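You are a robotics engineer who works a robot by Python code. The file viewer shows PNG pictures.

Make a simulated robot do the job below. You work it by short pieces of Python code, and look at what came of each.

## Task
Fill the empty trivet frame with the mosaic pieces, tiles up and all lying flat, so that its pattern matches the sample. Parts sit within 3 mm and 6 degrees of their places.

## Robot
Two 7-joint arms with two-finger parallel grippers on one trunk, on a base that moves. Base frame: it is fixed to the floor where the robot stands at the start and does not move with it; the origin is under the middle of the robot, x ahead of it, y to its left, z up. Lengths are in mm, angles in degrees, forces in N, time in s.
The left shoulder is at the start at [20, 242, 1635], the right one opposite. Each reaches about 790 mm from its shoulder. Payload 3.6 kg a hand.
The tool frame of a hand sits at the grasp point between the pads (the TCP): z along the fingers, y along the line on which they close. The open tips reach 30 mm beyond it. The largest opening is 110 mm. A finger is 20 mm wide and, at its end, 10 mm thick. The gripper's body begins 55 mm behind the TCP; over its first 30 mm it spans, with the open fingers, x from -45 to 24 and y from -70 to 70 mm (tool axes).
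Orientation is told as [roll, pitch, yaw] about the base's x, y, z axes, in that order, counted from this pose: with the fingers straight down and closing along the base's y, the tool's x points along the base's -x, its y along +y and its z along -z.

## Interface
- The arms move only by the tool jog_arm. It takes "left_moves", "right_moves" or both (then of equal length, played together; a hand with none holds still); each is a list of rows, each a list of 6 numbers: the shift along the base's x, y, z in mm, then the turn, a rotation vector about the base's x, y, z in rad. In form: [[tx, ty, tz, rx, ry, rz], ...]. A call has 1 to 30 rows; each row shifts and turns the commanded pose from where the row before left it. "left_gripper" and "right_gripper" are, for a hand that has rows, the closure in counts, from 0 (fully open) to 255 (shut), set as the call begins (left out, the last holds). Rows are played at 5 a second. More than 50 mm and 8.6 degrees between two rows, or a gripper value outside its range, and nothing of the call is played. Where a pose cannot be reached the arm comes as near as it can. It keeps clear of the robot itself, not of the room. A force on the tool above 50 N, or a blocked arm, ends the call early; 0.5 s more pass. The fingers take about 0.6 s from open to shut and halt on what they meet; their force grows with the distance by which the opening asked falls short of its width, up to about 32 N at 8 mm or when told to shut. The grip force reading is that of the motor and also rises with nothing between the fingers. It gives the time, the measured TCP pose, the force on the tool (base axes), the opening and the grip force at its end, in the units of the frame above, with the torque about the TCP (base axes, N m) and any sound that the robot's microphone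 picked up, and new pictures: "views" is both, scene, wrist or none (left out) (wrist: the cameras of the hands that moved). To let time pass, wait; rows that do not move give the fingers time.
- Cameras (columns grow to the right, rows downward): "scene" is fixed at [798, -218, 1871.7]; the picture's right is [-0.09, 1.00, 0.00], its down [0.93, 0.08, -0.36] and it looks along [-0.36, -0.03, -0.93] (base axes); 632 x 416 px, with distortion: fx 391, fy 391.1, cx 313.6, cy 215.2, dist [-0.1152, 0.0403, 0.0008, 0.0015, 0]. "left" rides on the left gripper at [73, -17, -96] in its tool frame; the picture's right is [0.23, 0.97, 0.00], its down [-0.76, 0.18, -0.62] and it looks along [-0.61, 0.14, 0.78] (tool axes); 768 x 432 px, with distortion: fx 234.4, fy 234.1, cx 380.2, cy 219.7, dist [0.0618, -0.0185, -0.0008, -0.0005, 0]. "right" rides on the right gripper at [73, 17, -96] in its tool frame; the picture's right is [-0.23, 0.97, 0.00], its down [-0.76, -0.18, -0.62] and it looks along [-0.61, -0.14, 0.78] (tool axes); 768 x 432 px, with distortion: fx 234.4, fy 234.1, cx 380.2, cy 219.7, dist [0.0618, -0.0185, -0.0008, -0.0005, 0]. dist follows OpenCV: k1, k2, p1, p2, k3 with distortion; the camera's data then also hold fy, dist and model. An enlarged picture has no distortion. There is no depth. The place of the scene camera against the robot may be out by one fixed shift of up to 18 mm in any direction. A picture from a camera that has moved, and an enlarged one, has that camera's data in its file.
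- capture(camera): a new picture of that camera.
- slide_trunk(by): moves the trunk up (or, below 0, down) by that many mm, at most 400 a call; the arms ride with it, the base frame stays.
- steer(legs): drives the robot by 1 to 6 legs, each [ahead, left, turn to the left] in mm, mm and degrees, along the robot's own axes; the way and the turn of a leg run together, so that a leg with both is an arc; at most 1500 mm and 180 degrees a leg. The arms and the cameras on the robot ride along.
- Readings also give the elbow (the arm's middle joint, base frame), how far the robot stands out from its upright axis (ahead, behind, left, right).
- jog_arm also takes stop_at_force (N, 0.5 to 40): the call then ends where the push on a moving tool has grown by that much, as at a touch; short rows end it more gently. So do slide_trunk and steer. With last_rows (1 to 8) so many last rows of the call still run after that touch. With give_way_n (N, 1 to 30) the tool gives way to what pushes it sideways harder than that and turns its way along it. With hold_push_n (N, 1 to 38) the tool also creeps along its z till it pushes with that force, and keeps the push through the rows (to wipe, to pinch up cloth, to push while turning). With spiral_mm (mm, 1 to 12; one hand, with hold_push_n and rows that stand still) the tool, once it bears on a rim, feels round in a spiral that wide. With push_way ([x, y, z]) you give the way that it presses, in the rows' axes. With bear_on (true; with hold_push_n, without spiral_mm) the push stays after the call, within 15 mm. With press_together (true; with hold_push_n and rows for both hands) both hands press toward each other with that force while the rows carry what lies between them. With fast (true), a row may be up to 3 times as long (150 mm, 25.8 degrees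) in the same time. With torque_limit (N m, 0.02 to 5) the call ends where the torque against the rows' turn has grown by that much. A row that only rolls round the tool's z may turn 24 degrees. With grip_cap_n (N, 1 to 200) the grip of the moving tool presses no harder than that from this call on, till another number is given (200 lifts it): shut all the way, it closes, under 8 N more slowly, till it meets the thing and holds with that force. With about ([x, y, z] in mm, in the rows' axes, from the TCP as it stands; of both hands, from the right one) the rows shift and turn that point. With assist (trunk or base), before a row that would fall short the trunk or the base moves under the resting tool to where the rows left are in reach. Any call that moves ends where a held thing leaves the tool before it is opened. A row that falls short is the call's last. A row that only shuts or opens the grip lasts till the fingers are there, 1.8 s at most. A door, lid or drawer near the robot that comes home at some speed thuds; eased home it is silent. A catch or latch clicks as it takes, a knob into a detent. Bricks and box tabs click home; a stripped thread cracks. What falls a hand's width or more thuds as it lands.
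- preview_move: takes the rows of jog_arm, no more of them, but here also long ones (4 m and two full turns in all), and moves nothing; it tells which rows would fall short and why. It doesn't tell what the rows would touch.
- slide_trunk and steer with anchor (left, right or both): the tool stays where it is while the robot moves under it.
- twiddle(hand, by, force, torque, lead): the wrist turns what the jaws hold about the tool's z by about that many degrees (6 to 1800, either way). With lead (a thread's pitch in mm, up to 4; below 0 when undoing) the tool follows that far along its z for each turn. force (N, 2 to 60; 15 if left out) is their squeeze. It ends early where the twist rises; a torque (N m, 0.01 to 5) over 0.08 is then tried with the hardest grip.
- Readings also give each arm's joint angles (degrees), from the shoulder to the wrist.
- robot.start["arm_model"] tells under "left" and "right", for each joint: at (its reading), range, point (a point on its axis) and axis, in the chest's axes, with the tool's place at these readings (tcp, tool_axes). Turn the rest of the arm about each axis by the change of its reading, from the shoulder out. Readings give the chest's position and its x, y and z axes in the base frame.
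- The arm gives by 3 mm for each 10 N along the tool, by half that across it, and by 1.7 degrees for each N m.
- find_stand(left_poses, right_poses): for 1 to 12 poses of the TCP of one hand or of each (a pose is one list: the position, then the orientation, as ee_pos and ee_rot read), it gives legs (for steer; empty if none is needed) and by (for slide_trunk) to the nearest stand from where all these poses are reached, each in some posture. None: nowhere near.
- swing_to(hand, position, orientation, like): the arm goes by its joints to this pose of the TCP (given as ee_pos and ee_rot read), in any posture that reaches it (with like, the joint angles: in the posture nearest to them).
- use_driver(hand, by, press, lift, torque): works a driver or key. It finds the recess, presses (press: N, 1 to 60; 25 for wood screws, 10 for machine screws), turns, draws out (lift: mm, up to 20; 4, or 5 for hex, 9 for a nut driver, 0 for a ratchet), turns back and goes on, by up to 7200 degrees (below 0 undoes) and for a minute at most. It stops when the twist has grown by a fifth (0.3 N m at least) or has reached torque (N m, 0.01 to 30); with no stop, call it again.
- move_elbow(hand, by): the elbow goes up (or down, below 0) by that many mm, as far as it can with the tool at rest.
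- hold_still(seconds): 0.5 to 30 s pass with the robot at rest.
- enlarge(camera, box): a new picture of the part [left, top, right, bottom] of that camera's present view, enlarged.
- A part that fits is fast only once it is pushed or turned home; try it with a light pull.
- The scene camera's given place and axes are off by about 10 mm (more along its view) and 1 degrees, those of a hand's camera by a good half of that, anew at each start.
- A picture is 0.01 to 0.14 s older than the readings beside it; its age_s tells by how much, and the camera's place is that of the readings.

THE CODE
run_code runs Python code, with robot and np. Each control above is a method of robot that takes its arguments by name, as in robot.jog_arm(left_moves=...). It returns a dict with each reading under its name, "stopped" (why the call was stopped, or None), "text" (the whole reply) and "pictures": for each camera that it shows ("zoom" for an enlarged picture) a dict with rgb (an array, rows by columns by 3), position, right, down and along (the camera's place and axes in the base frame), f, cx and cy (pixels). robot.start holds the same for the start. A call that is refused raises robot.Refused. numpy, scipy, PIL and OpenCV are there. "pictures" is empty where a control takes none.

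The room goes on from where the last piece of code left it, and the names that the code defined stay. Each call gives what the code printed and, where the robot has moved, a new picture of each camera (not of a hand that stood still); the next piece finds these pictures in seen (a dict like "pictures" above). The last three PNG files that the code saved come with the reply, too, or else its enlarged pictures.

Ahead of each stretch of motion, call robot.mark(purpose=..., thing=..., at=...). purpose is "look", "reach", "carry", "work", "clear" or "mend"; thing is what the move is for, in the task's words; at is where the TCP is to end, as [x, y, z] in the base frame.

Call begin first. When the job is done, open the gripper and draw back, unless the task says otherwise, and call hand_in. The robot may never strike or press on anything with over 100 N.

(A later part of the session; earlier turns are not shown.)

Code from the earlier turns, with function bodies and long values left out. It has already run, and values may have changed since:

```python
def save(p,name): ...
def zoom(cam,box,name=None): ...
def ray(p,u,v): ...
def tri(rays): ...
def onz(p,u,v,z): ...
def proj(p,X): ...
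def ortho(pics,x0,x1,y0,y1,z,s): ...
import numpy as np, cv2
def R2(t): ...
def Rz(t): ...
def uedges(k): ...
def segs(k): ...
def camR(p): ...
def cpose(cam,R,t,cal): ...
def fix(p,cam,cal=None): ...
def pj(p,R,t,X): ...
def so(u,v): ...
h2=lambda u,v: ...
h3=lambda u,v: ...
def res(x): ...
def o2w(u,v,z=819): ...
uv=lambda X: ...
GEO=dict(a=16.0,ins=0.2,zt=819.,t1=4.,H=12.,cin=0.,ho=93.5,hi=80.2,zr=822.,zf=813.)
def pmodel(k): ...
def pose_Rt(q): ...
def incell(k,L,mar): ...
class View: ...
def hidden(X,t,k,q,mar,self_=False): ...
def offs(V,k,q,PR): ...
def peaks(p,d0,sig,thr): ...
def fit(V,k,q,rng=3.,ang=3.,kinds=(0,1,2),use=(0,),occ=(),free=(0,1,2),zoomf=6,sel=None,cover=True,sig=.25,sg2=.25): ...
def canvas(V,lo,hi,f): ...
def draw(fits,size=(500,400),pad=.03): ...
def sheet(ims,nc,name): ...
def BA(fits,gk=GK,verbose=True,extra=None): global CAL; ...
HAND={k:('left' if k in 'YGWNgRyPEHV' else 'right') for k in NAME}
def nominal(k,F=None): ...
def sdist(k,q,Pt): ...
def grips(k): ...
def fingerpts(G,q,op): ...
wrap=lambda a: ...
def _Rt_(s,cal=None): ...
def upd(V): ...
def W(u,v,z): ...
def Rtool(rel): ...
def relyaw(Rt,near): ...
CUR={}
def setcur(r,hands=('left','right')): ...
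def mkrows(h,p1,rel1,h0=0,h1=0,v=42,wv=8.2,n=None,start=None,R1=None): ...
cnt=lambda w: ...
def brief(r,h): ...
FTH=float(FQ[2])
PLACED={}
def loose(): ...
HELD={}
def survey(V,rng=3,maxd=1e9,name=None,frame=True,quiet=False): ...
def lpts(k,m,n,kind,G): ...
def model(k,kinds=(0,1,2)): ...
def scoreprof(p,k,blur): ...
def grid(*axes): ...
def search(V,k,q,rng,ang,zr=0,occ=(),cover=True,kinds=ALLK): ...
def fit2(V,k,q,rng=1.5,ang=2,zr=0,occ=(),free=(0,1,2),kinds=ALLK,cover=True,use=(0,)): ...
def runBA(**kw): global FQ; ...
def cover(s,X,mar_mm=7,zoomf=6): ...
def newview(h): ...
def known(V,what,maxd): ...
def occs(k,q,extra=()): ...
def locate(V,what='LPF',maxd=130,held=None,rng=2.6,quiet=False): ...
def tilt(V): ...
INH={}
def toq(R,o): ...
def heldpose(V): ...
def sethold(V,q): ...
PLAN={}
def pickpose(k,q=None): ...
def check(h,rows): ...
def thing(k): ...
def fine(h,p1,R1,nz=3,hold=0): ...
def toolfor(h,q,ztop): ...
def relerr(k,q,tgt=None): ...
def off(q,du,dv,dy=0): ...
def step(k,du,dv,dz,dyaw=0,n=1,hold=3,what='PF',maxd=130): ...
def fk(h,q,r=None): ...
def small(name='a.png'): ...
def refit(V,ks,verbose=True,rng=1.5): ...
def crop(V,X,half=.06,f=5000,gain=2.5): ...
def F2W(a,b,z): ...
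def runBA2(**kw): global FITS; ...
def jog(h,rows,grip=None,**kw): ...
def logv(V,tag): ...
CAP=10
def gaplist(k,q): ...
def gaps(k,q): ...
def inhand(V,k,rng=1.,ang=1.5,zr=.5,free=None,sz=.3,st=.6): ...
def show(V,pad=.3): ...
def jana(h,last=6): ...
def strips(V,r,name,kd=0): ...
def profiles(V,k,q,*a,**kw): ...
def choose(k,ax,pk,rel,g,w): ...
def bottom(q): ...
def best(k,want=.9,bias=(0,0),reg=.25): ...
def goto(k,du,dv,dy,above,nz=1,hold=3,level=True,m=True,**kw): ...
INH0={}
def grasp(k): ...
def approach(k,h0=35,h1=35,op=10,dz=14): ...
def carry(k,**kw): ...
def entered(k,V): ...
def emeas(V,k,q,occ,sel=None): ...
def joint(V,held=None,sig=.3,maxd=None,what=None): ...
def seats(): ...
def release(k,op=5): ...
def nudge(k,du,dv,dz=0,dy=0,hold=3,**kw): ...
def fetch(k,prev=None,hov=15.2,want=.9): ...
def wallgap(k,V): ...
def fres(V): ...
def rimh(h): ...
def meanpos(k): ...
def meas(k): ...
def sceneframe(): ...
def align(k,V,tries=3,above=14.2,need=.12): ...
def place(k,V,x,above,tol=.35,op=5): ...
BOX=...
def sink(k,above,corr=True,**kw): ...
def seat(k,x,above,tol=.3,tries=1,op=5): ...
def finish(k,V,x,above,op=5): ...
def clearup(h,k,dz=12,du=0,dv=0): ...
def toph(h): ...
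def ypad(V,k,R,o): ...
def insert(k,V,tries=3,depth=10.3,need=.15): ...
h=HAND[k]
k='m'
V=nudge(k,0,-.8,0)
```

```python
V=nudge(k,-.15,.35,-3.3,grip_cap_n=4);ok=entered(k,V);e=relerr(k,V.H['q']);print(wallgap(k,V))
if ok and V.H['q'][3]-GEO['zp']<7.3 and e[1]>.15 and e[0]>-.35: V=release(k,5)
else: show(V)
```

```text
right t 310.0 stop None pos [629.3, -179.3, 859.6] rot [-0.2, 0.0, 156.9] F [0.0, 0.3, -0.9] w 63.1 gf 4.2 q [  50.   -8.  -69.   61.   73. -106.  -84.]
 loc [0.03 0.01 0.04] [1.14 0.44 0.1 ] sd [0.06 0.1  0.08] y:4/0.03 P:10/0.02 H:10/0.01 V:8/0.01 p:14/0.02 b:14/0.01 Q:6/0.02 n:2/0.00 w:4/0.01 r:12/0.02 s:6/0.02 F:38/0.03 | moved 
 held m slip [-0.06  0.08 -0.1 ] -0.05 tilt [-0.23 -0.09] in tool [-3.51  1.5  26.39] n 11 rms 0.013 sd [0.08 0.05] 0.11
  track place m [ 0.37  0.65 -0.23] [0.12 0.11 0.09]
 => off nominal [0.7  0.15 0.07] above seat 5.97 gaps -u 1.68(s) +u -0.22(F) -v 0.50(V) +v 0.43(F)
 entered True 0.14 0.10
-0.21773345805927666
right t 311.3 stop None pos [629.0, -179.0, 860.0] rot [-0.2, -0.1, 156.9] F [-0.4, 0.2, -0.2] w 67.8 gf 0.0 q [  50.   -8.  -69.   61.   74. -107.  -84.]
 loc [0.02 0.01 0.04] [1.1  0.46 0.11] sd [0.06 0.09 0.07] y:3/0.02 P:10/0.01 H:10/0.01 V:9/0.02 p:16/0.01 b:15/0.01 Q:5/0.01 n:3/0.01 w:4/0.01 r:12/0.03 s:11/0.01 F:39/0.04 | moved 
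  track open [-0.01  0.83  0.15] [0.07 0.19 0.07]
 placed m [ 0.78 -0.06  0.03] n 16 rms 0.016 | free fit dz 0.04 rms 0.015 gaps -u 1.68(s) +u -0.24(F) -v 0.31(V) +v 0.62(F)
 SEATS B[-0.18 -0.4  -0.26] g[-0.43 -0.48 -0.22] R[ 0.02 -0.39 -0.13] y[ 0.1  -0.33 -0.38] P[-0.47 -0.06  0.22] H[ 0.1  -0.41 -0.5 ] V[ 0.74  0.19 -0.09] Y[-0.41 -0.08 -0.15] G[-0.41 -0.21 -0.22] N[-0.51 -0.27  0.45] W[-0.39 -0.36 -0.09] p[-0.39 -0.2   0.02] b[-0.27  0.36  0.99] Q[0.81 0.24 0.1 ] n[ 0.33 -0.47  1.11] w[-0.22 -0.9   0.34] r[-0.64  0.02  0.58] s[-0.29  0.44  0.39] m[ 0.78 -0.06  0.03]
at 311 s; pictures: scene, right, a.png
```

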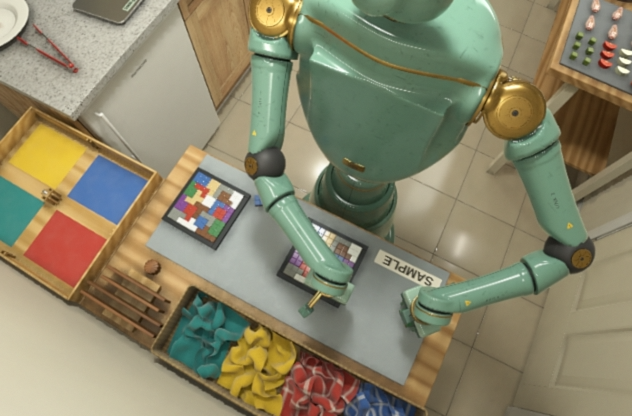

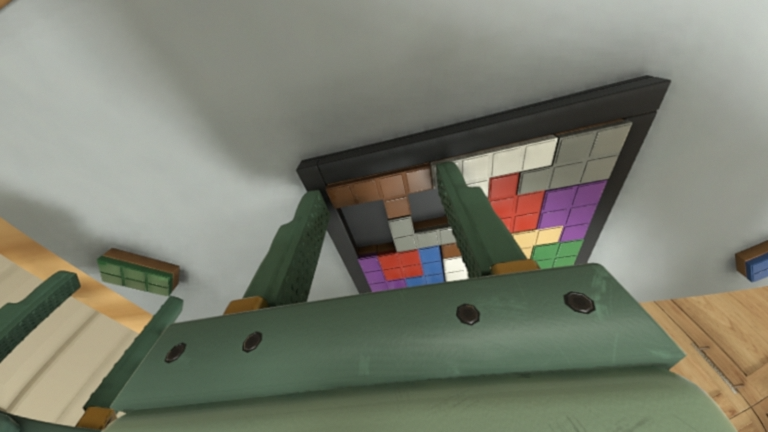

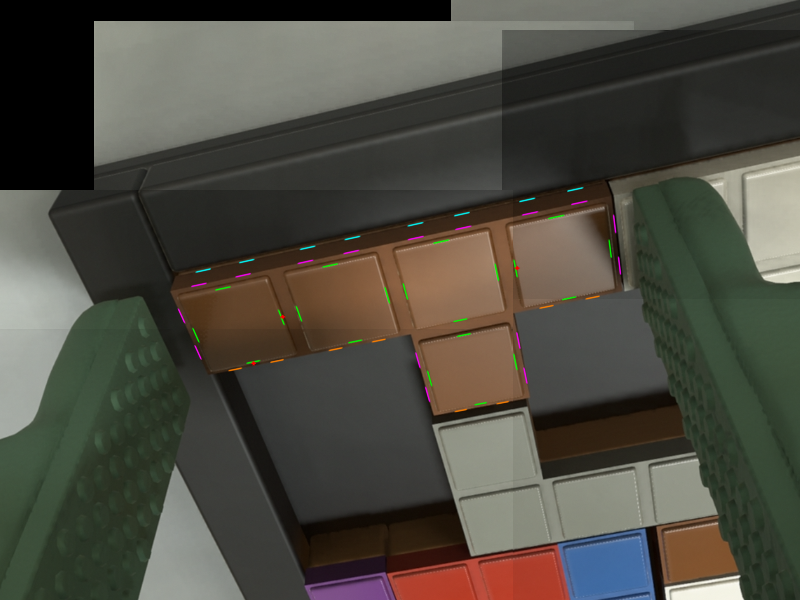

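```python
choose('c',1,121,180,(0,0),31.5);print(PLAN['c'],best('c'))
clearup(h,'m');k='c';V=approach(k);V=grasp(k);carry(k,hov=15,du=.2,dv=.08);V=meas(k);show(V)
```

```text
c pick clear 11.9 F own 4.7 place clear -6.7 s 
{'ax': 1, 'rel': 180, 'g': array([0., 0.]), 'w': 31.5, 'sym': 1.5707963267948966, 'pk': np.float64(121.53908354121575)} (array([ 0.17,  0.1 , -0.11]), np.float64(0.39644362366597974))
right t 312.1 stop None pos [629.6, -179.7, 871.1] rot [-0.2, -0.1, 156.9] F [0.1, -0.6, 0.0] w 67.8 gf 0.0 q [  50.   -8.  -69.   63.   75. -110.  -82.]
right t 314.5 stop None pos [379.5, -388.3, 860.5] rot [-0.4, 0.1, 98.7] F [0.5, -0.6, -0.1] w 42.7 gf 0.1 q [  21.   49.  -58.  125.   73. -108.  -24.]
 loc [-0.   -0.   -0.01] [ 0.53 -0.72  0.56] sd [0.1  0.11 0.2 ] c:12/0.01 tcp [ 380.48 -387.86  860.96] tilt [-0.1  -0.35]
  track hover [-0.59  0.87 -1.13] [ 0.23 -0.31 -0.2 ]
 err [-0.5   1.08 -0.98] 0.02
right t 315.4 stop None pos [381.6, -388.5, 849.0] rot [0.2, 0.2, 98.8] F [-0.8, -0.2, 0.5] w 42.7 gf 0.0 q [  20.   48.  -58.  123.   72. -107.  -25.]
right t 316.9 stop None pos [381.2, -388.5, 849.0] rot [0.3, 0.2, 98.8] F [-0.6, -0.4, 1.6] w 30.9 gf 8.6 q [  20.   48.  -58.  123.   72. -107.  -25.]
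 loc [-0.01  0.    0.  ] [-0.19 -0.45 -0.97] sd [0.79 0.72 0.4 ] F:8/0.11 tcp [ 379.74 -388.25  848.89] tilt [-0.09  0.28]
  track grip [-2.    1.02 -0.19] [ 0.04 -0.09 -0.06]
 held c slip [-0.01 -0.01  0.05] -0.00 tilt [-0.    0.01] in tool [ 0.08 -0.11 27.29] n 25 rms 0.129 sd [0.04 0.1 ] 0.12
 gripped c dz 0.05 [ 0.08 -0.11 27.29] 25 0.129
right t 320.4 stop None pos [596.2, -200.3, 867.9] rot [0.0, 0.0, 156.8] F [0.7, -0.9, -0.1] w 30.9 gf 8.9 q [  46.   -0.  -68.   76.   76. -116.  -76.]
 loc [0.04 0.03 0.13] [ 1.66 -1.14  0.13] sd [0.05 0.07 0.05] g:10/0.02 R:4/0.06 y:11/0.02 P:10/0.01 H:10/0.01 V:18/0.01 G:9/0.03 N:11/0.03 p:2/0.05 b:16/0.02 Q:14/0.03 n:7/0.04 w:5/0.02 r:5/0.04 m:15/0.01 F:45/0.05 | moved 
 held c slip [-0.07  0.02 -0.04] 0.03 tilt [ 0.26 -0.06] in tool [ 0.01 -0.1  27.33] n 25 rms 0.075 sd [0.09 0.05] 0.17
  track place c [-0.24 -0.09  0.71] [ 0.41  0.1  -0.24]
 => off nominal [ 1.01 -0.64 -0.15] above seat 15.56 gaps -u 1.63(s) +u 0.32(m) -v -0.27(V) +v 1.07(m)
at 320 s; pictures: scene, right, a.png
```

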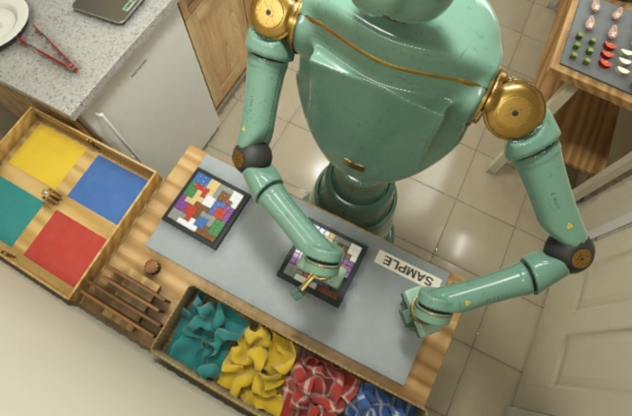

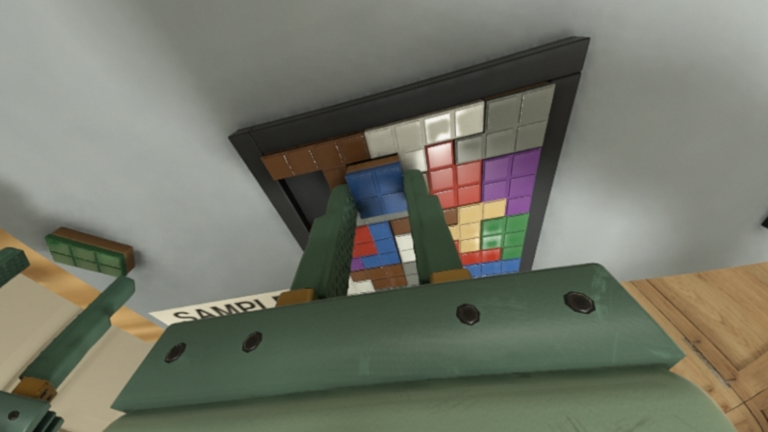

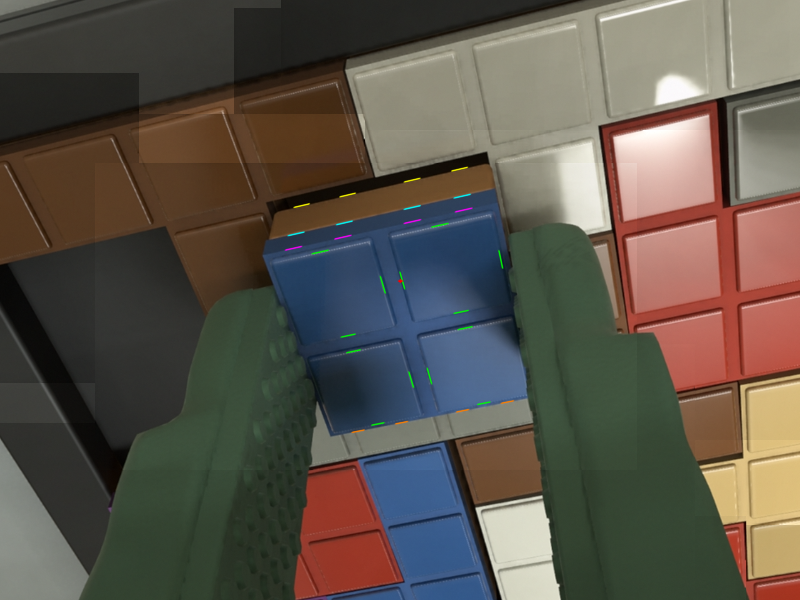

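```python
refit(V,'Vm');V,ok=insert(k,V);print(ok)
```

```text
seats V[ 0.72  0.22 -0.08](20/0.02) m[ 0.79 -0.04  0.06](17/0.01)
 target [ 0.17  0.11 -0.08] min gap 0.40
right t 321.3 stop None pos [593.5, -198.6, 867.7] rot [0.0, 0.0, 156.8] F [1.2, 0.8, -0.6] w 30.9 gf 8.6 q [  46.   -1.  -68.   76.   76. -116.  -76.]
 loc [ 0.05 -0.    0.2 ] [ 1.34 -0.06 -0.73] sd [0.05 0.06 0.05] g:10/0.01 R:5/0.04 y:11/0.02 P:10/0.01 H:10/0.01 V:20/0.01 G:9/0.01 N:11/0.03 p:2/0.04 b:16/0.02 Q:14/0.02 n:7/0.03 w:5/0.02 r:5/0.04 m:17/0.01 F:45/0.06 | moved 
 held c slip [-0.05  0.01 -0.01] 0.10 tilt [ 0.25 -0.02] in tool [ 0.03 -0.1  27.31] n 25 rms 0.075 sd [0.09 0.05] 0.17
  track place c [-0.6  -0.03  0.66] [ 0.38  0.08 -0.24]
 => off nominal [ 0.03 -0.07 -0.08] above seat 14.09 gaps -u 0.66(s) +u 1.34(V) -v 0.31(V) +v 0.52(m)
 ALIGNED gap 0.31
right t 322.2 stop None pos [593.8, -199.9, 864.4] rot [0.0, 0.1, 156.7] F [0.1, 0.5, -0.8] w 30.9 gf 8.4 q [  45.   -1.  -68.   76.   76. -115.  -77.]
 loc [ 0.01 -0.01  0.14] [ 1.02 -1.23 -0.67] sd [0.06 0.08 0.05] g:10/0.01 R:5/0.00 y:11/0.02 P:10/0.01 H:10/0.01 V:20/0.01 G:5/0.01 N:11/0.03 p:2/0.01 b:16/0.02 Q:13/0.01 n:7/0.03 w:5/0.01 r:5/0.03 m:17/0.01 F:45/0.03 | moved 
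 held c slip [-0.06  0.   -0.06] -0.04 tilt [ 0.35 -0.07] in tool [ 0.03 -0.09 27.35] n 25 rms 0.053 sd [0.09 0.06] 0.17
  track place c [-0.7  -0.26  1.36] [ 0.42  0.11 -0.25]
 => off nominal [ 0.   -0.15 -0.23] above seat 10.96 gaps -u 0.59(s) +u 1.38(m) -v 0.21(V) +v 0.57(m)
 entered True 0.08 0.08
True
at 322 s; pictures: scene, right, a.png
```

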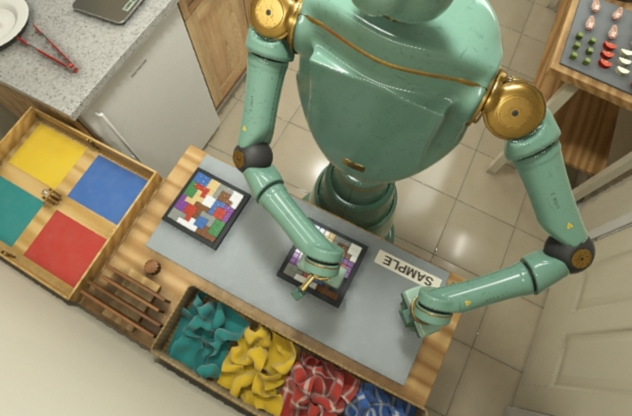

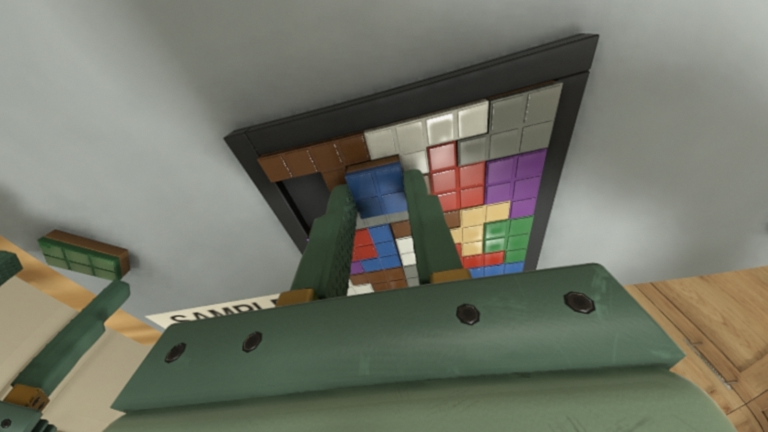

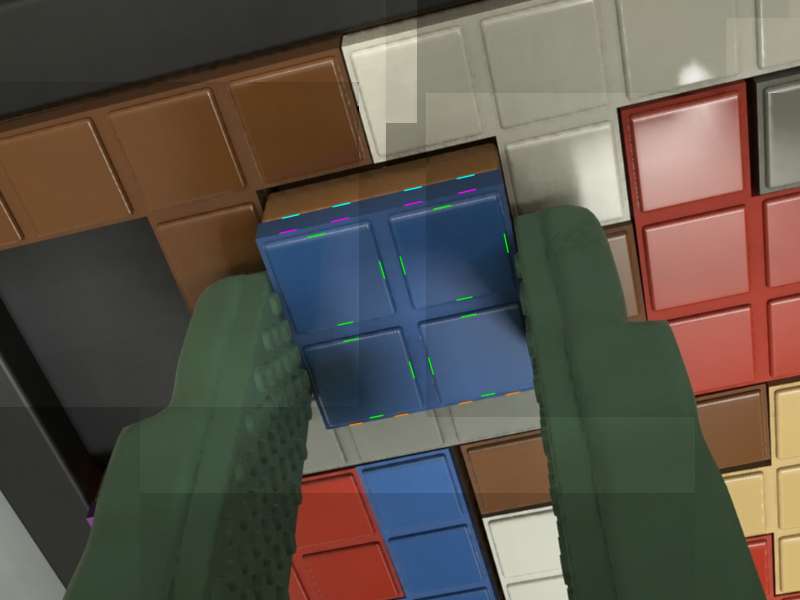

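```python
BOX['c']=(-1.2,1.6,-.8,.8);V,ok=seat(k,np.array([.3,0,0]),toph(h)+1.);print(ok)
```

```text
right t 323.1 stop None pos [593.8, -197.8, 858.7] rot [0.0, 0.0, 156.8] F [-0.1, 0.0, -0.1] w 31.2 gf 4.9 q [  45.   -1.  -68.   75.   75. -114.  -78.]
 loc [0.06 0.01 0.06] [ 0.43  0.56 -0.  ] sd [0.05 0.08 0.05] g:10/0.01 R:5/0.02 y:12/0.02 P:10/0.01 H:10/0.00 V:14/0.01 G:3/0.00 N:7/0.02 p:2/0.01 b:16/0.01 Q:13/0.02 n:7/0.02 w:5/0.01 r:5/0.02 m:11/0.02 F:45/0.04 | moved m[ 0.79  0.5  -0.27]
 held c slip [-0.08  0.01 -0.08] 0.03 tilt [ 0.26 -0.11] in tool [ 0.   -0.09 27.37] n 25 rms 0.051 sd [0.09 0.06] 0.17
  track place c [-1.15  0.97  1.19] [ 0.36  0.09 -0.18]
 => off nominal [-0.25  1.03 -0.09] above seat 5.45 gaps -u 0.42(s) +u 1.47(m) -v 1.34(V) +v -0.08(s)
right t 324.0 stop None pos [594.4, -199.4, 859.1] rot [0.0, 0.0, 156.8] F [-0.9, 0.0, 0.2] w 31.2 gf 3.4 q [  45.   -1.  -68.   75.   75. -113.  -78.]
 loc [0.05 0.02 0.15] [ 1.11 -0.19  0.26] sd [0.05 0.08 0.05] g:10/0.01 R:5/0.01 y:11/0.02 P:10/0.01 H:10/0.01 V:14/0.00 G:3/0.00 N:7/0.03 p:2/0.01 b:16/0.01 Q:13/0.02 n:7/0.02 w:5/0.01 r:5/0.01 m:11/0.01 F:45/0.04 | moved 
 held c slip [-0.07  0.01 -0.07] -0.06 tilt [ 0.26 -0.1 ] in tool [ 0.01 -0.09 27.36] n 25 rms 0.052 sd [0.09 0.06] 0.17
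  track place c [-0.57  0.75  0.78] [ 0.35  0.07 -0.2 ]
 => off nominal [ 0.66  0.25 -0.19] above seat 4.99 gaps -u 1.34(s) +u 0.56(m) -v 0.52(V) +v 0.68(s)
right t 325.1 stop None pos [594.5, -199.5, 858.7] rot [0.0, 0.0, 156.8] F [-1.2, 0.3, 0.0] w 36.4 gf 0.1 q [  45.   -1.  -68.   74.   75. -113.  -78.]
 loc [0.06 0.01 0.14] [ 1.04 -0.23  0.17] sd [0.05 0.08 0.05] g:10/0.01 R:3/0.02 y:10/0.02 P:10/0.01 H:10/0.00 V:16/0.01 Y:2/0.01 G:6/0.01 N:8/0.02 p:3/0.01 b:16/0.02 Q:12/0.02 n:10/0.01 w:6/0.01 r:5/0.01 s:8/0.01 m:13/0.01 F:44/0.03 | moved s[-0.06  0.76  0.53]
  track open [-0.47  0.56  0.28] [ 0.33  0.14 -0.2 ]
 placed c [ 0.52  0.29 -0.16] n 12 rms 0.015 | free fit dz 0.10 rms 0.011 gaps -u 0.85(s) +u 0.73(m) -v 0.51(V) +v 0.84(m)
 SEATS B[-0.18 -0.4  -0.26] g[-0.16 -0.51 -0.23] R[ 0.25 -0.37 -0.02] y[ 0.19 -0.3  -0.23] P[-0.36 -0.01  0.18] H[ 0.18 -0.32 -0.46] V[ 0.82  0.31 -0.09] Y[-0.41 -0.06 -0.13] G[-0.17 -0.21 -0.16] N[-0.23 -0.31  0.55] W[-0.39 -0.36 -0.09] p[-0.4  -0.16  0.  ] b[-0.14  0.4   1.04] Q[0.88 0.28 0.29] n[ 0.56 -0.43  1.17] w[-0.06 -0.87  0.37] r[-0.59  0.04  0.89] s[-0.06  0.76  0.53] m[ 0.84  0.49 -0.32] c[ 0.52  0.29 -0.16]
True
at 325 s; pictures: scene, right, a.png
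```

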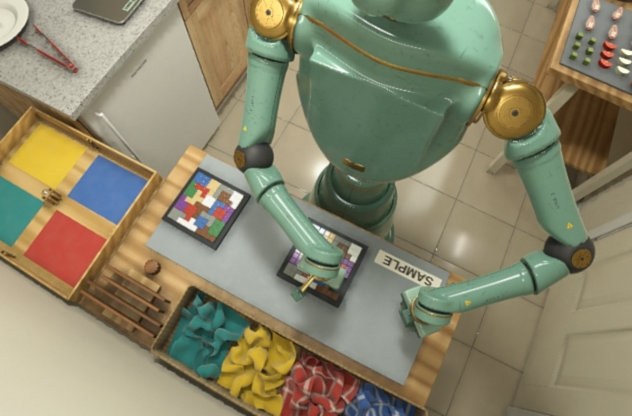

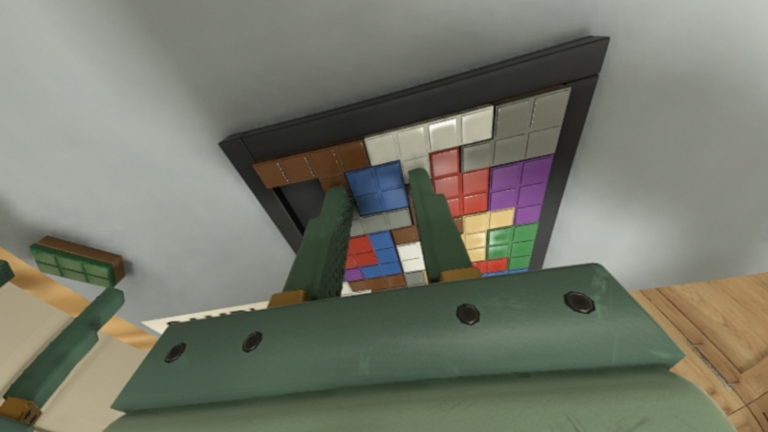

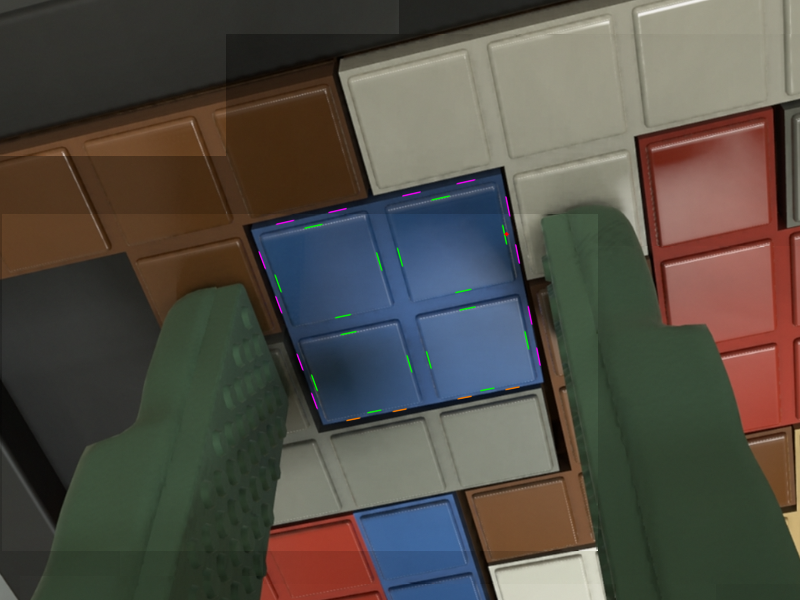

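```python
clearup(h,'c')
p=W(500,-260,960);rows=mkrows(h,p,150,30,0);check(h,rows);robot.mark(purpose='clear',thing='trivet frame',at=p.tolist());jog(h,rows)
k='E';h=HAND[k];print(h,PLAN[k]);V=newview('left');locate(V,maxd=150);logv(V,'hover');print(V.tcp-pickpose(k)[0],CUR[h]['rel']-pickpose(k)[1],CUR[h]['w'])
```

```text
right t 325.8 stop None pos [595.9, -199.6, 870.2] rot [0.0, 0.0, 156.8] F [-0.1, -0.3, 0.0] w 36.4 gf 0.1 q [  46.   -0.  -68.   76.   77. -116.  -76.]
right t 328.5 stop None pos [357.7, -433.8, 962.1] rot [0.1, 0.1, 127.5] F [-0.6, 0.6, 0.9] w 36.4 gf 0.1 q [  28.   65.  -50.  140.   94. -114.  -48.]
left {'ax': 0, 'rel': -90, 'g': array([0., 0.]), 'w': 47.5, 'sym': 0.0, 'pk': np.float64(-42.931168233557315)}
 loc [-0.    0.01  0.02] [-2.48 -0.13  0.69] sd [0.1  0.09 0.14] E:14/0.01 tcp [675.37  38.45 863.3 ] tilt [-0.02  0.02]
  track hover [-0.96 -1.61 -0.49] [-0.03 -0.1  -0.47]
[-1.64 -1.22 15.35] -0.4467921573734728 57.8
at 328 s; pictures: scene, right, 4081_zoom.png, 4082_zoom.png
```

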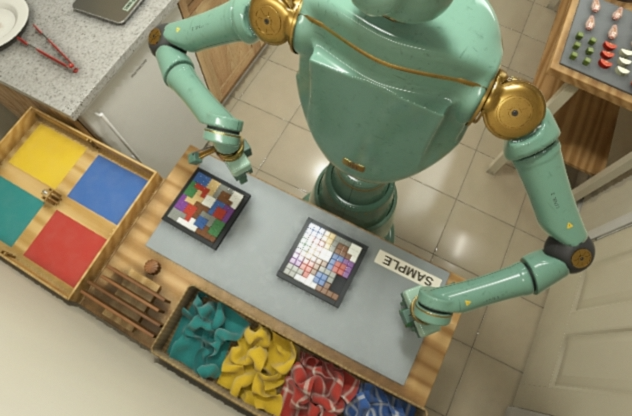

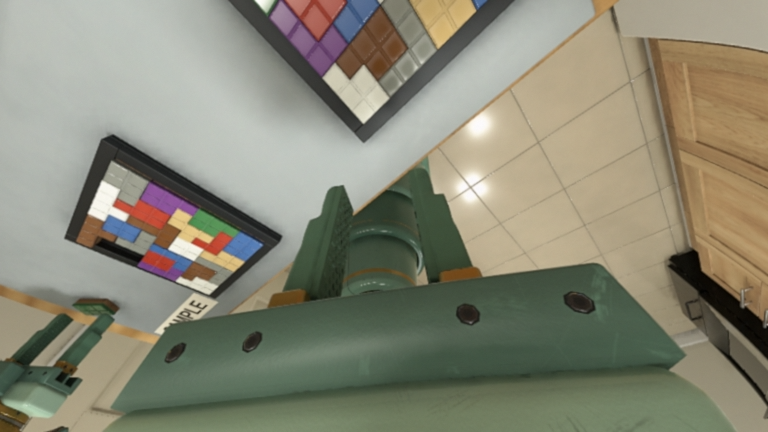

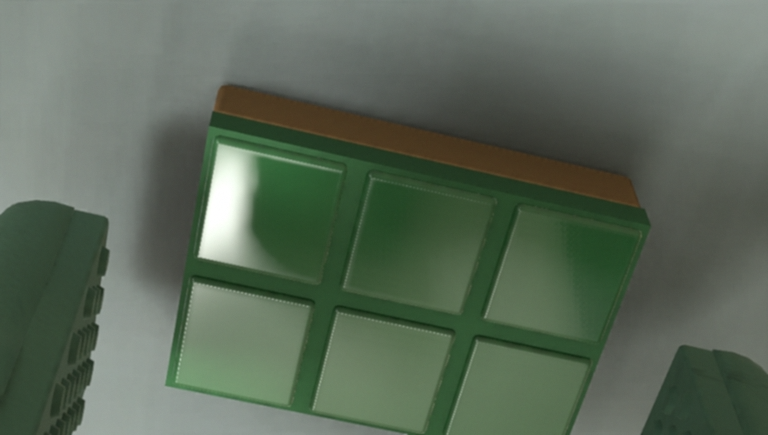

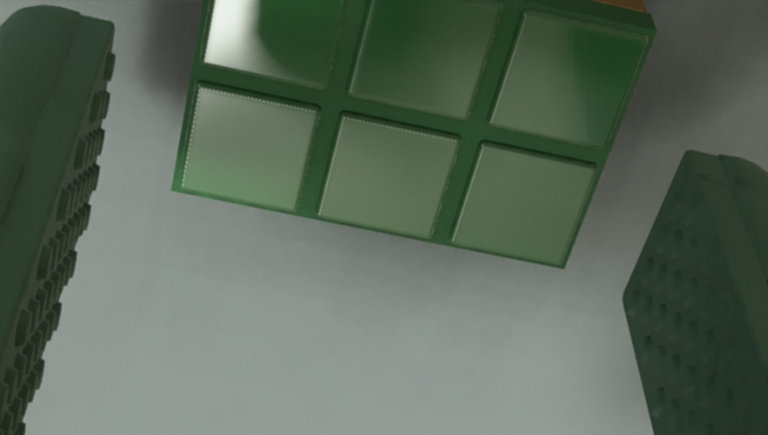

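```python
dv0=V.dv.copy()
p,rel=pickpose(k);robot.mark(purpose='reach',thing=thing(k),at=p.tolist())
jog(h,fine(h,p-[0,0,.3],Rtool(rel)));jog(h,[[0.]*6],255,grip_cap_n=CAP);HELD[h]=k
G=PLAN[k];R=Rtool(G['rel']).T@Rz(FTH);INH[h]=(R,np.array([0,0,26.3]))
V=newview(h);V.dv=dv0;upd(V)
q=heldpose(V);r=fit2(V,k,q,rng=1.8,ang=2,zr=1.2,free=(0,1,2,3),occ=occs(k,q));print(r['q'][3]-GEO['zt'],r['n_'],r['rms']);q=r['q'].copy();q[4:]=0;sethold(V,q);r=inhand(V,k,sz=.6,st=.2)
assert abs(CUR[h]['w']-G['w']+1)<1.5 and INH[h][1][2]<27.8 and r['rms']<.2
INH0[h]=INH[h];CUR[h]['R']=V.Rt.copy();carry(k,hov=15,du=.1,dv=1.3);V=meas(k);refit(V,'smrp');print(gaps(k,bottom(V.H['q'])));show(V)
```

```text
left t 329.4 stop None pos [679.1, 40.2, 848.8] rot [0.0, -0.1, -65.6] F [-0.3, -0.4, -0.3] w 57.8 gf 0.0 q [ 44.  54. -70. 102.  83. -88.  30.]
left t 331.0 stop None pos [678.8, 40.4, 849.3] rot [0.1, 0.0, -65.6] F [-0.8, 0.0, 0.1] w 46.9 gf 8.7 q [ 44.  54. -70. 102.  83. -88.  30.]
1.3706150078517112 37 0.1111435320109042
 held E slip [-0.06  0.08  0.17] -0.05 tilt [-0.03  0.01] in tool [-0.15  0.01 26.15] n 37 rms 0.110 sd [0.07 0.12] 0.14
left t 334.2 stop None pos [607.8, -150.0, 866.6] rot [0.3, -0.3, -112.8] F [0.1, -1.0, 0.4] w 46.9 gf 9.3 q [  52.   26.  -79.   97.   84. -104.   11.]
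 loc [0.03 0.03 0.09] [-0.81  0.4   1.46] sd [0.08 0.07 0.07] V:12/0.02 Y:8/0.02 G:12/0.02 N:10/0.02 W:10/0.01 p:12/0.01 b:10/0.04 Q:6/0.05 n:8/0.03 w:5/0.03 r:6/0.06 s:8/0.04 m:5/0.02 c:12/0.02 F:26/0.33 | moved W[-0.16 -0.3  -0.09]
 held E slip [-0.01 -0.01 -0.04] 0.13 tilt [-0.13 -0.  ] in tool [-0.16  0.01 26.2 ] n 37 rms 0.100 sd [0.04 0.09] 0.17
  track place E [-0.74  0.11 -0.96] [-0.34 -0.25 -0.07]
 => off nominal [-0.19  2.07  0.36] above seat 14.17 gaps -u 0.59(p) +u 1.50(m) -v 1.74(s) +v -1.64(F)
 seats p[-0.28 -0.26  0.02](12/0.01)
-u 0.58(p) +u 1.50(m) -v 1.74(s) +v -1.64(F)
at 334 s; pictures: scene, left, a.png
```

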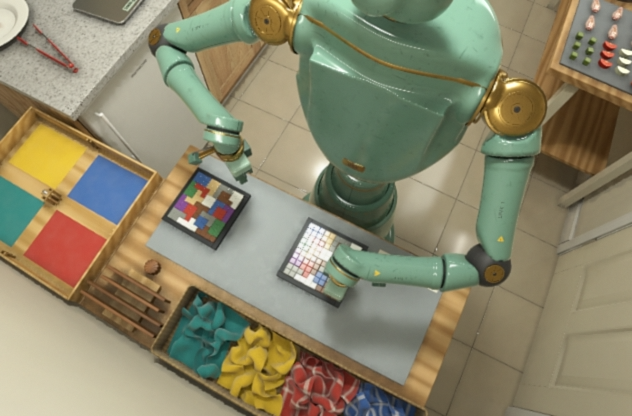

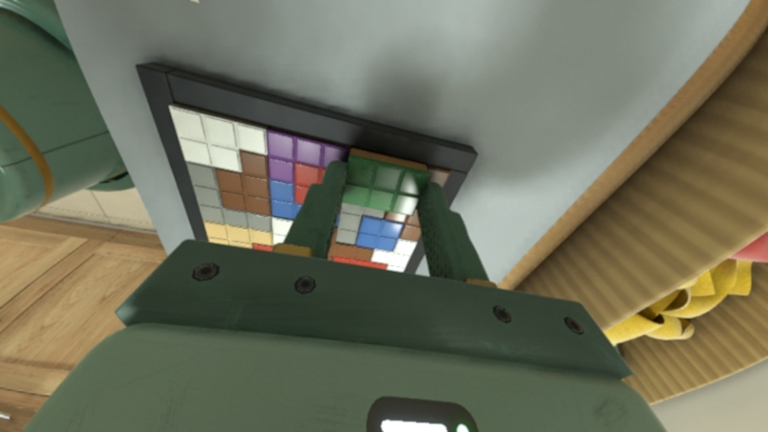

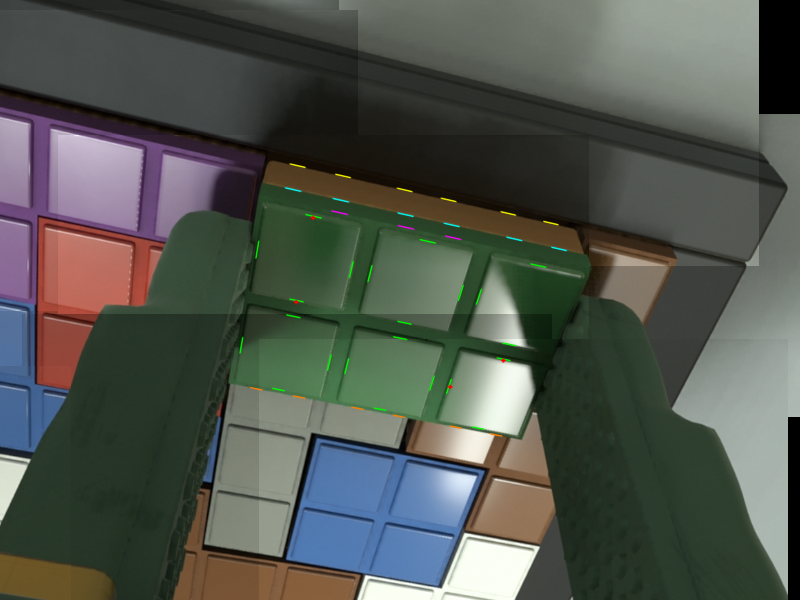

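```python
jog(h,[np.r_[W(.35,-.6,-3.4),0,0,0].tolist(),np.r_[W(0,-.3,-.3),0,0,0].tolist(),np.r_[W(0,-1.2,0),0,0,0].tolist()]+[[0.]*6]*3);V=meas(k);print(entered(k,V),wallgap(k,V));show(V)
```

```text
left t 335.5 stop None pos [606.3, -152.7, 863.4] rot [0.3, -0.3, -112.8] F [-0.3, -0.2, 0.5] w 46.9 gf 8.6 q [  52.   25.  -79.   97.   84. -103.   11.]
 loc [0.04 0.05 0.1 ] [0.2  0.42 0.79] sd [0.09 0.08 0.08] V:8/0.02 Y:8/0.00 G:12/0.01 N:10/0.01 W:10/0.01 p:12/0.01 b:10/0.02 Q:6/0.04 n:8/0.03 w:6/0.03 r:6/0.03 s:8/0.04 m:4/0.01 c:12/0.02 F:30/0.29 | moved w[-0.78 -0.91  0.29] r[-1.75  0.06  0.92] s[-0.22  0.39  0.46] m[ 0.89  0.19 -0.34]
 held E slip [-0.01 -0.01 -0.05] 0.11 tilt [-0.13 -0.  ] in tool [-0.16  0.   26.2 ] n 39 rms 0.093 sd [0.04 0.09] 0.14
  track place E [-1.13 -0.19 -1.09] [-0.3  -0.23 -0.13]
 => off nominal [-0.23 -0.31  0.28] above seat 10.33 gaps -u 0.54(p) +u 1.62(m) -v -0.28(s) +v 0.77(F)
 entered True 0.05 0.15
True 0.7746507864624296
at 336 s; pictures: scene, left, a.png
```

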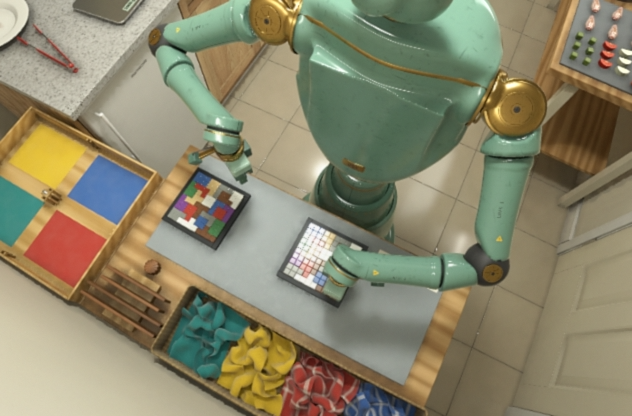

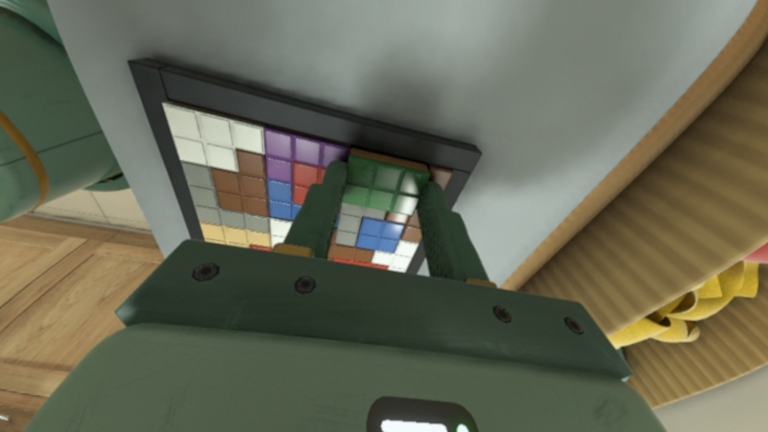

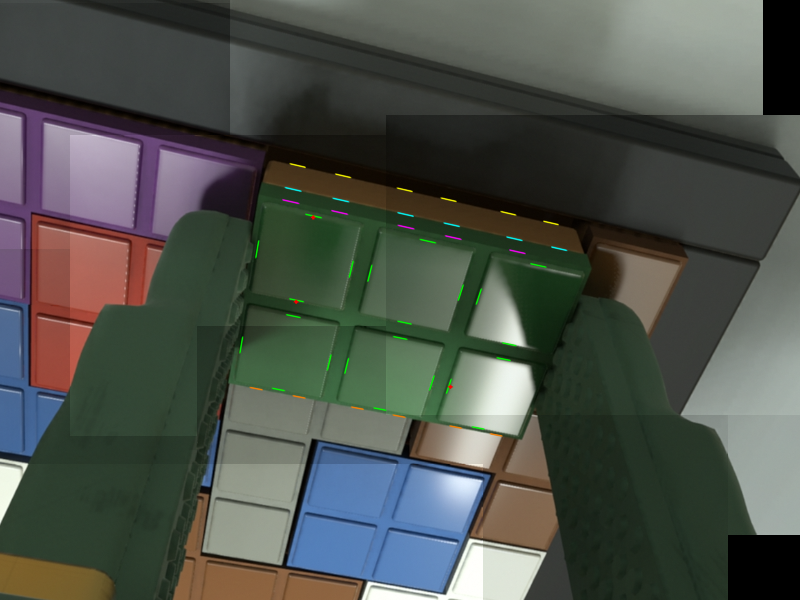

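```python
PLACED['r']=off(nominal('r'),-.6,.05,.5);PLACED['w']=off(nominal('w'),-.15,-.9,.35)
V=nudge(k,.3,.3,-4.1,grip_cap_n=4);ok=entered(k,V);print(wallgap(k,V))
if ok and V.H['q'][3]-GEO['zp']<7.4: V=release(k,5)
else: show(V)
```

```text
left t 336.4 stop None pos [605.6, -151.9, 857.2] rot [0.3, -0.3, -112.8] F [0.4, 0.4, 0.5] w 47.3 gf 4.5 q [  52.   25.  -79.   96.   83. -103.   10.]
 loc [0.02 0.03 0.12] [ 0.08  1.13 -0.02] sd [0.09 0.07 0.08] V:7/0.03 Y:7/0.01 G:12/0.02 N:10/0.01 W:10/0.01 p:12/0.01 b:9/0.01 n:7/0.02 w:5/0.03 r:6/0.03 s:9/0.03 m:5/0.01 c:12/0.01 F:26/0.20 | moved w[-0.75 -0.99  0.32] m[ 0.75  0.07 -0.35]
 held E slip [-0.    0.01 -0.05] 0.11 tilt [-0.15 -0.01] in tool [-0.15  0.   26.2 ] n 6 rms 0.004 sd [0.04 0.09] 0.14
  track place E [-0.88 -0.56 -1.63] [-0.35 -0.25 -0.13]
 => off nominal [ 0.32 -0.38  0.28] above seat 5.69 gaps -u 1.06(p) +u 0.93(m) -v -0.20(s) +v 0.85(F)
 entered True 0.05 0.17
0.8506462719179845
left t 337.5 stop None pos [605.4, -152.0, 857.7] rot [0.2, -0.2, -112.8] F [0.4, -0.1, 0.8] w 51.6 gf 0.2 q [  52.   25.  -79.   96.   83. -103.   10.]
 loc [0.02 0.03 0.09] [-0.02  0.43  0.31] sd [0.09 0.07 0.07] V:8/0.01 Y:7/0.01 G:12/0.02 N:10/0.01 W:10/0.01 p:14/0.02 b:10/0.01 n:8/0.02 w:4/0.02 r:10/0.03 s:16/0.02 m:12/0.01 c:12/0.02 F:24/0.11 | moved 
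  track open [-1.09 -0.85 -1.09] [-0.29 -0.2  -0.1 ]
 placed E [ 0.22 -0.49  0.45] n 14 rms 0.017 | free fit dz -0.07 rms 0.013 gaps -u 0.94(p) +u 0.92(m) -v -0.14(s) +v 0.85(F)
 SEATS B[-0.18 -0.4  -0.26] g[-0.16 -0.51 -0.23] R[ 0.25 -0.37 -0.02] y[ 0.19 -0.3  -0.23] P[-0.36 -0.01  0.18] H[ 0.18 -0.32 -0.46] V[ 0.54  0.16 -0.1 ] Y[-0.15 -0.14 -0.16] G[-0.14 -0.32 -0.18] N[-0.26 -0.42  0.41] W[-0.09 -0.53 -0.16] p[-0.27 -0.48 -0.01] b[-0.18  0.19  0.89] Q[0.89 0.16 0.28] n[ 0.38 -0.58  1.14] w[-0.73 -1.    0.31] r[-0.59 -0.15  0.41] s[-0.27  0.13  0.42] m[ 0.69 -0.03 -0.15] c[ 0.34  0.07 -0.29] E[ 0.22 -0.49  0.45]
at 338 s; pictures: scene, left, a.png
```

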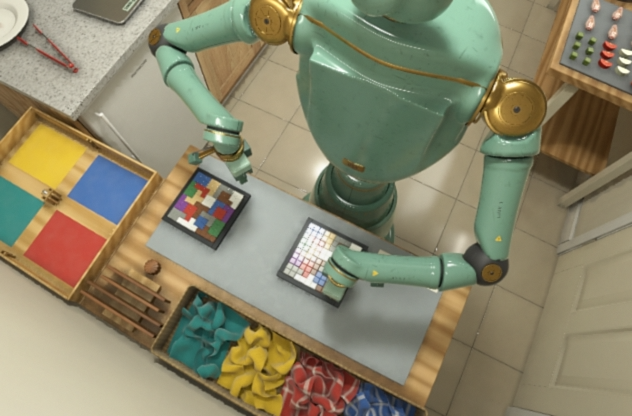

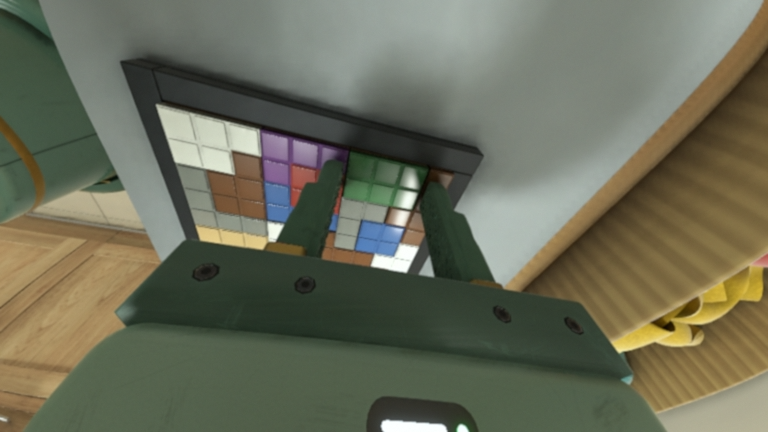

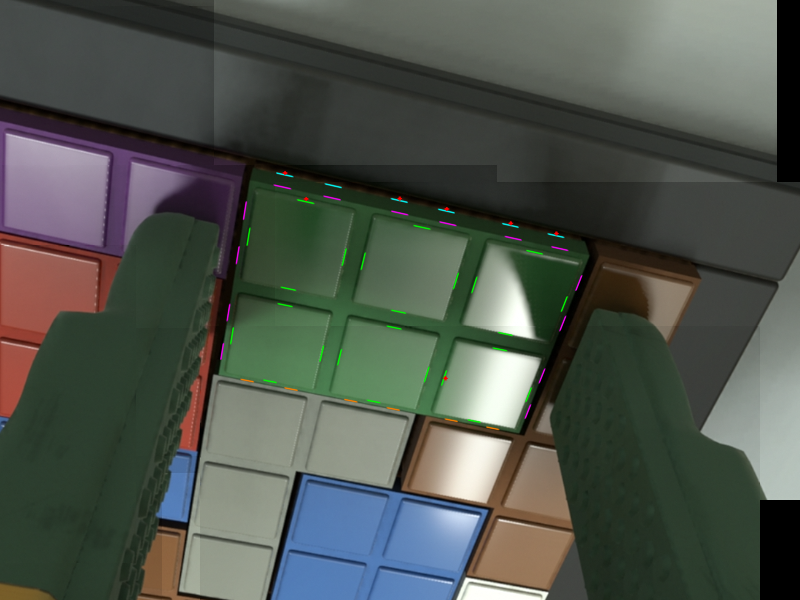

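```python
clearup(h,'E')
p=W(620,200,950);rows=mkrows(h,p,-20,30,0);check(h,rows);robot.mark(purpose='clear',thing='trivet frame',at=p.tolist());jog(h,rows,0)
zoom('scene',[262,205,382,320],'a.png');zoom('scene',[150,155,265,260],'b.png');zoom('right',[55,125,295,310],'c.png')
```

```text
left t 338.4 stop None pos [606.4, -150.1, 871.0] rot [0.2, -0.3, -112.8] F [0.1, 0.7, -0.1] w 51.6 gf 0.2 q [  53.   26.  -79.   98.   85. -104.   12.]
left t 341.0 stop None pos [650.3, -59.3, 950.7] rot [-0.1, 0.4, -42.9] F [0.6, -0.2, 0.3] w 110.0 gf 0.0 q [  61.   45.  -76.  112.  100. -109.   79.]
at 341 s; pictures: scene, left, a.png, b.png, c.png
```

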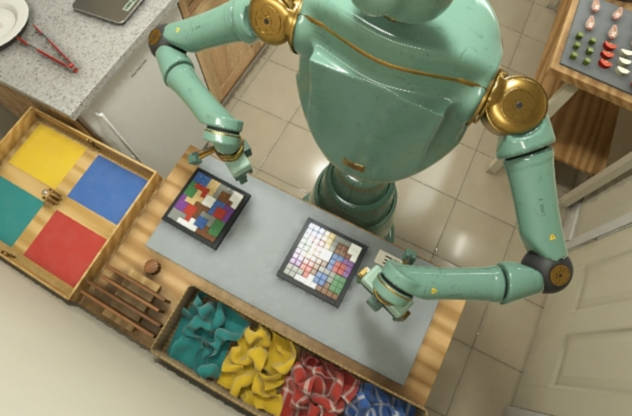

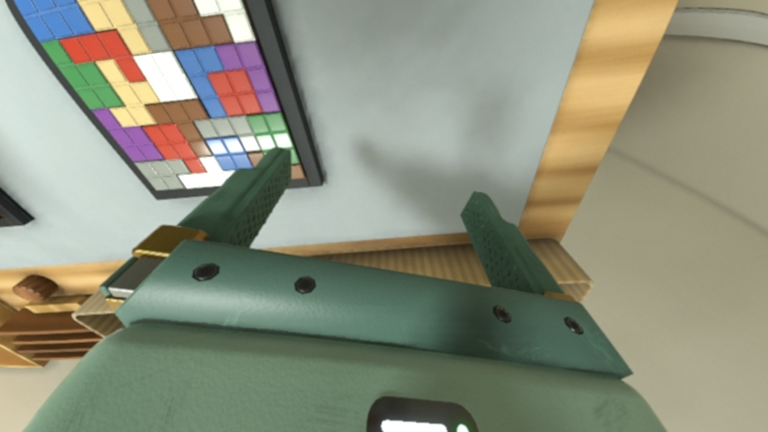

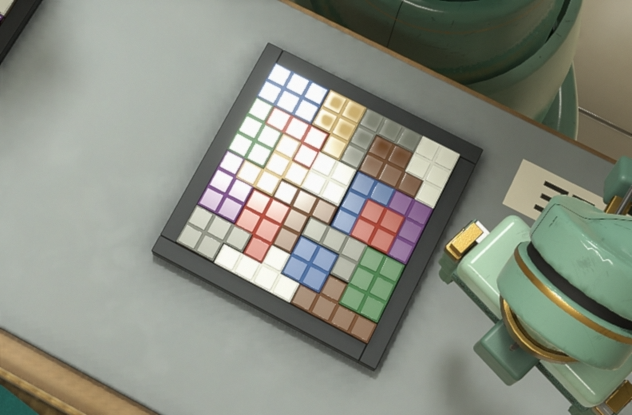

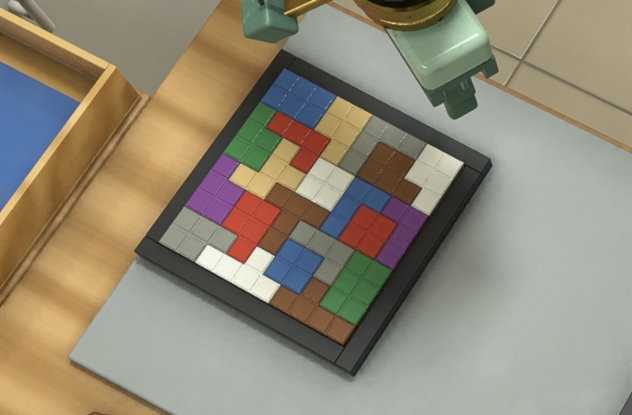

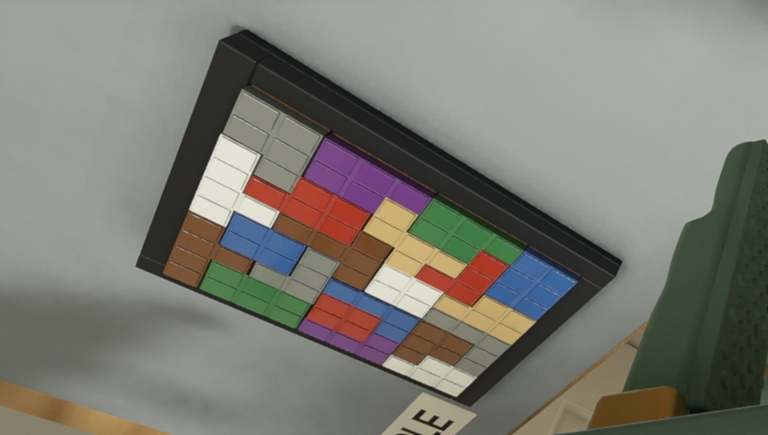

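```python
zoom('right',[70,155,200,235],'a.png');zoom('right',[120,215,265,300],'b.png');zoom('left',[60,0,330,190],'c.png')
```

```text
at 341 s; pictures: a.png, b.png, c.png
```

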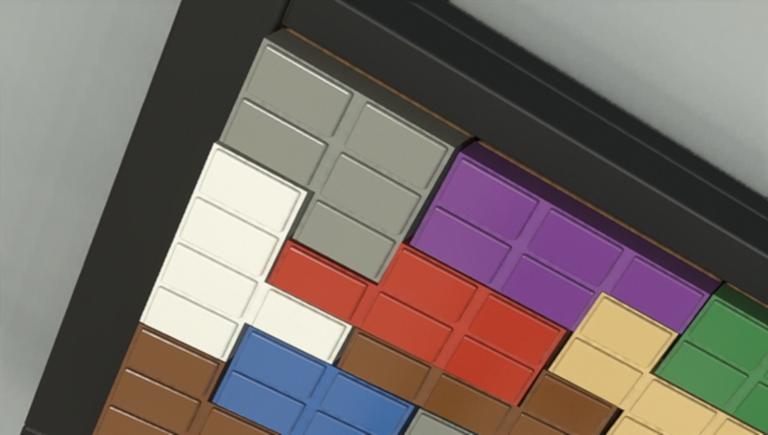

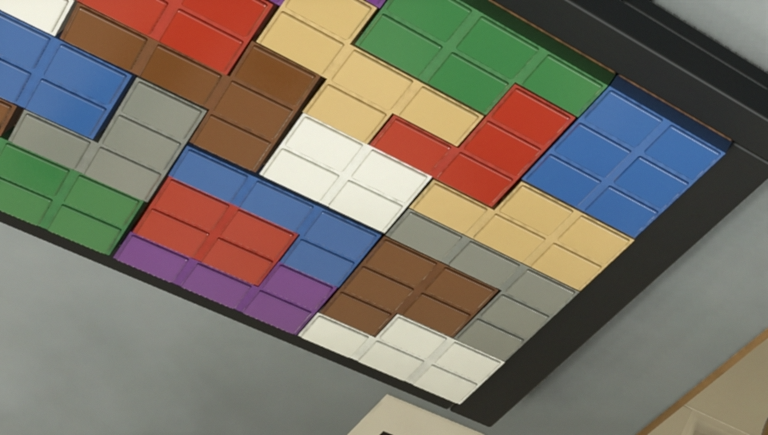

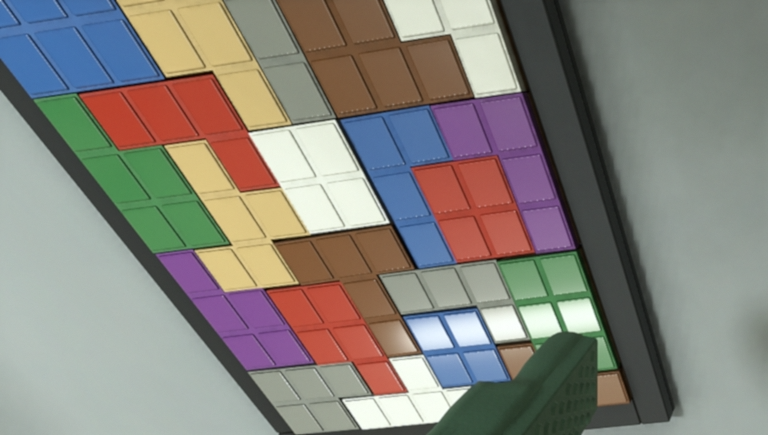

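Request:
hand_in()

```text
Handed in.
```

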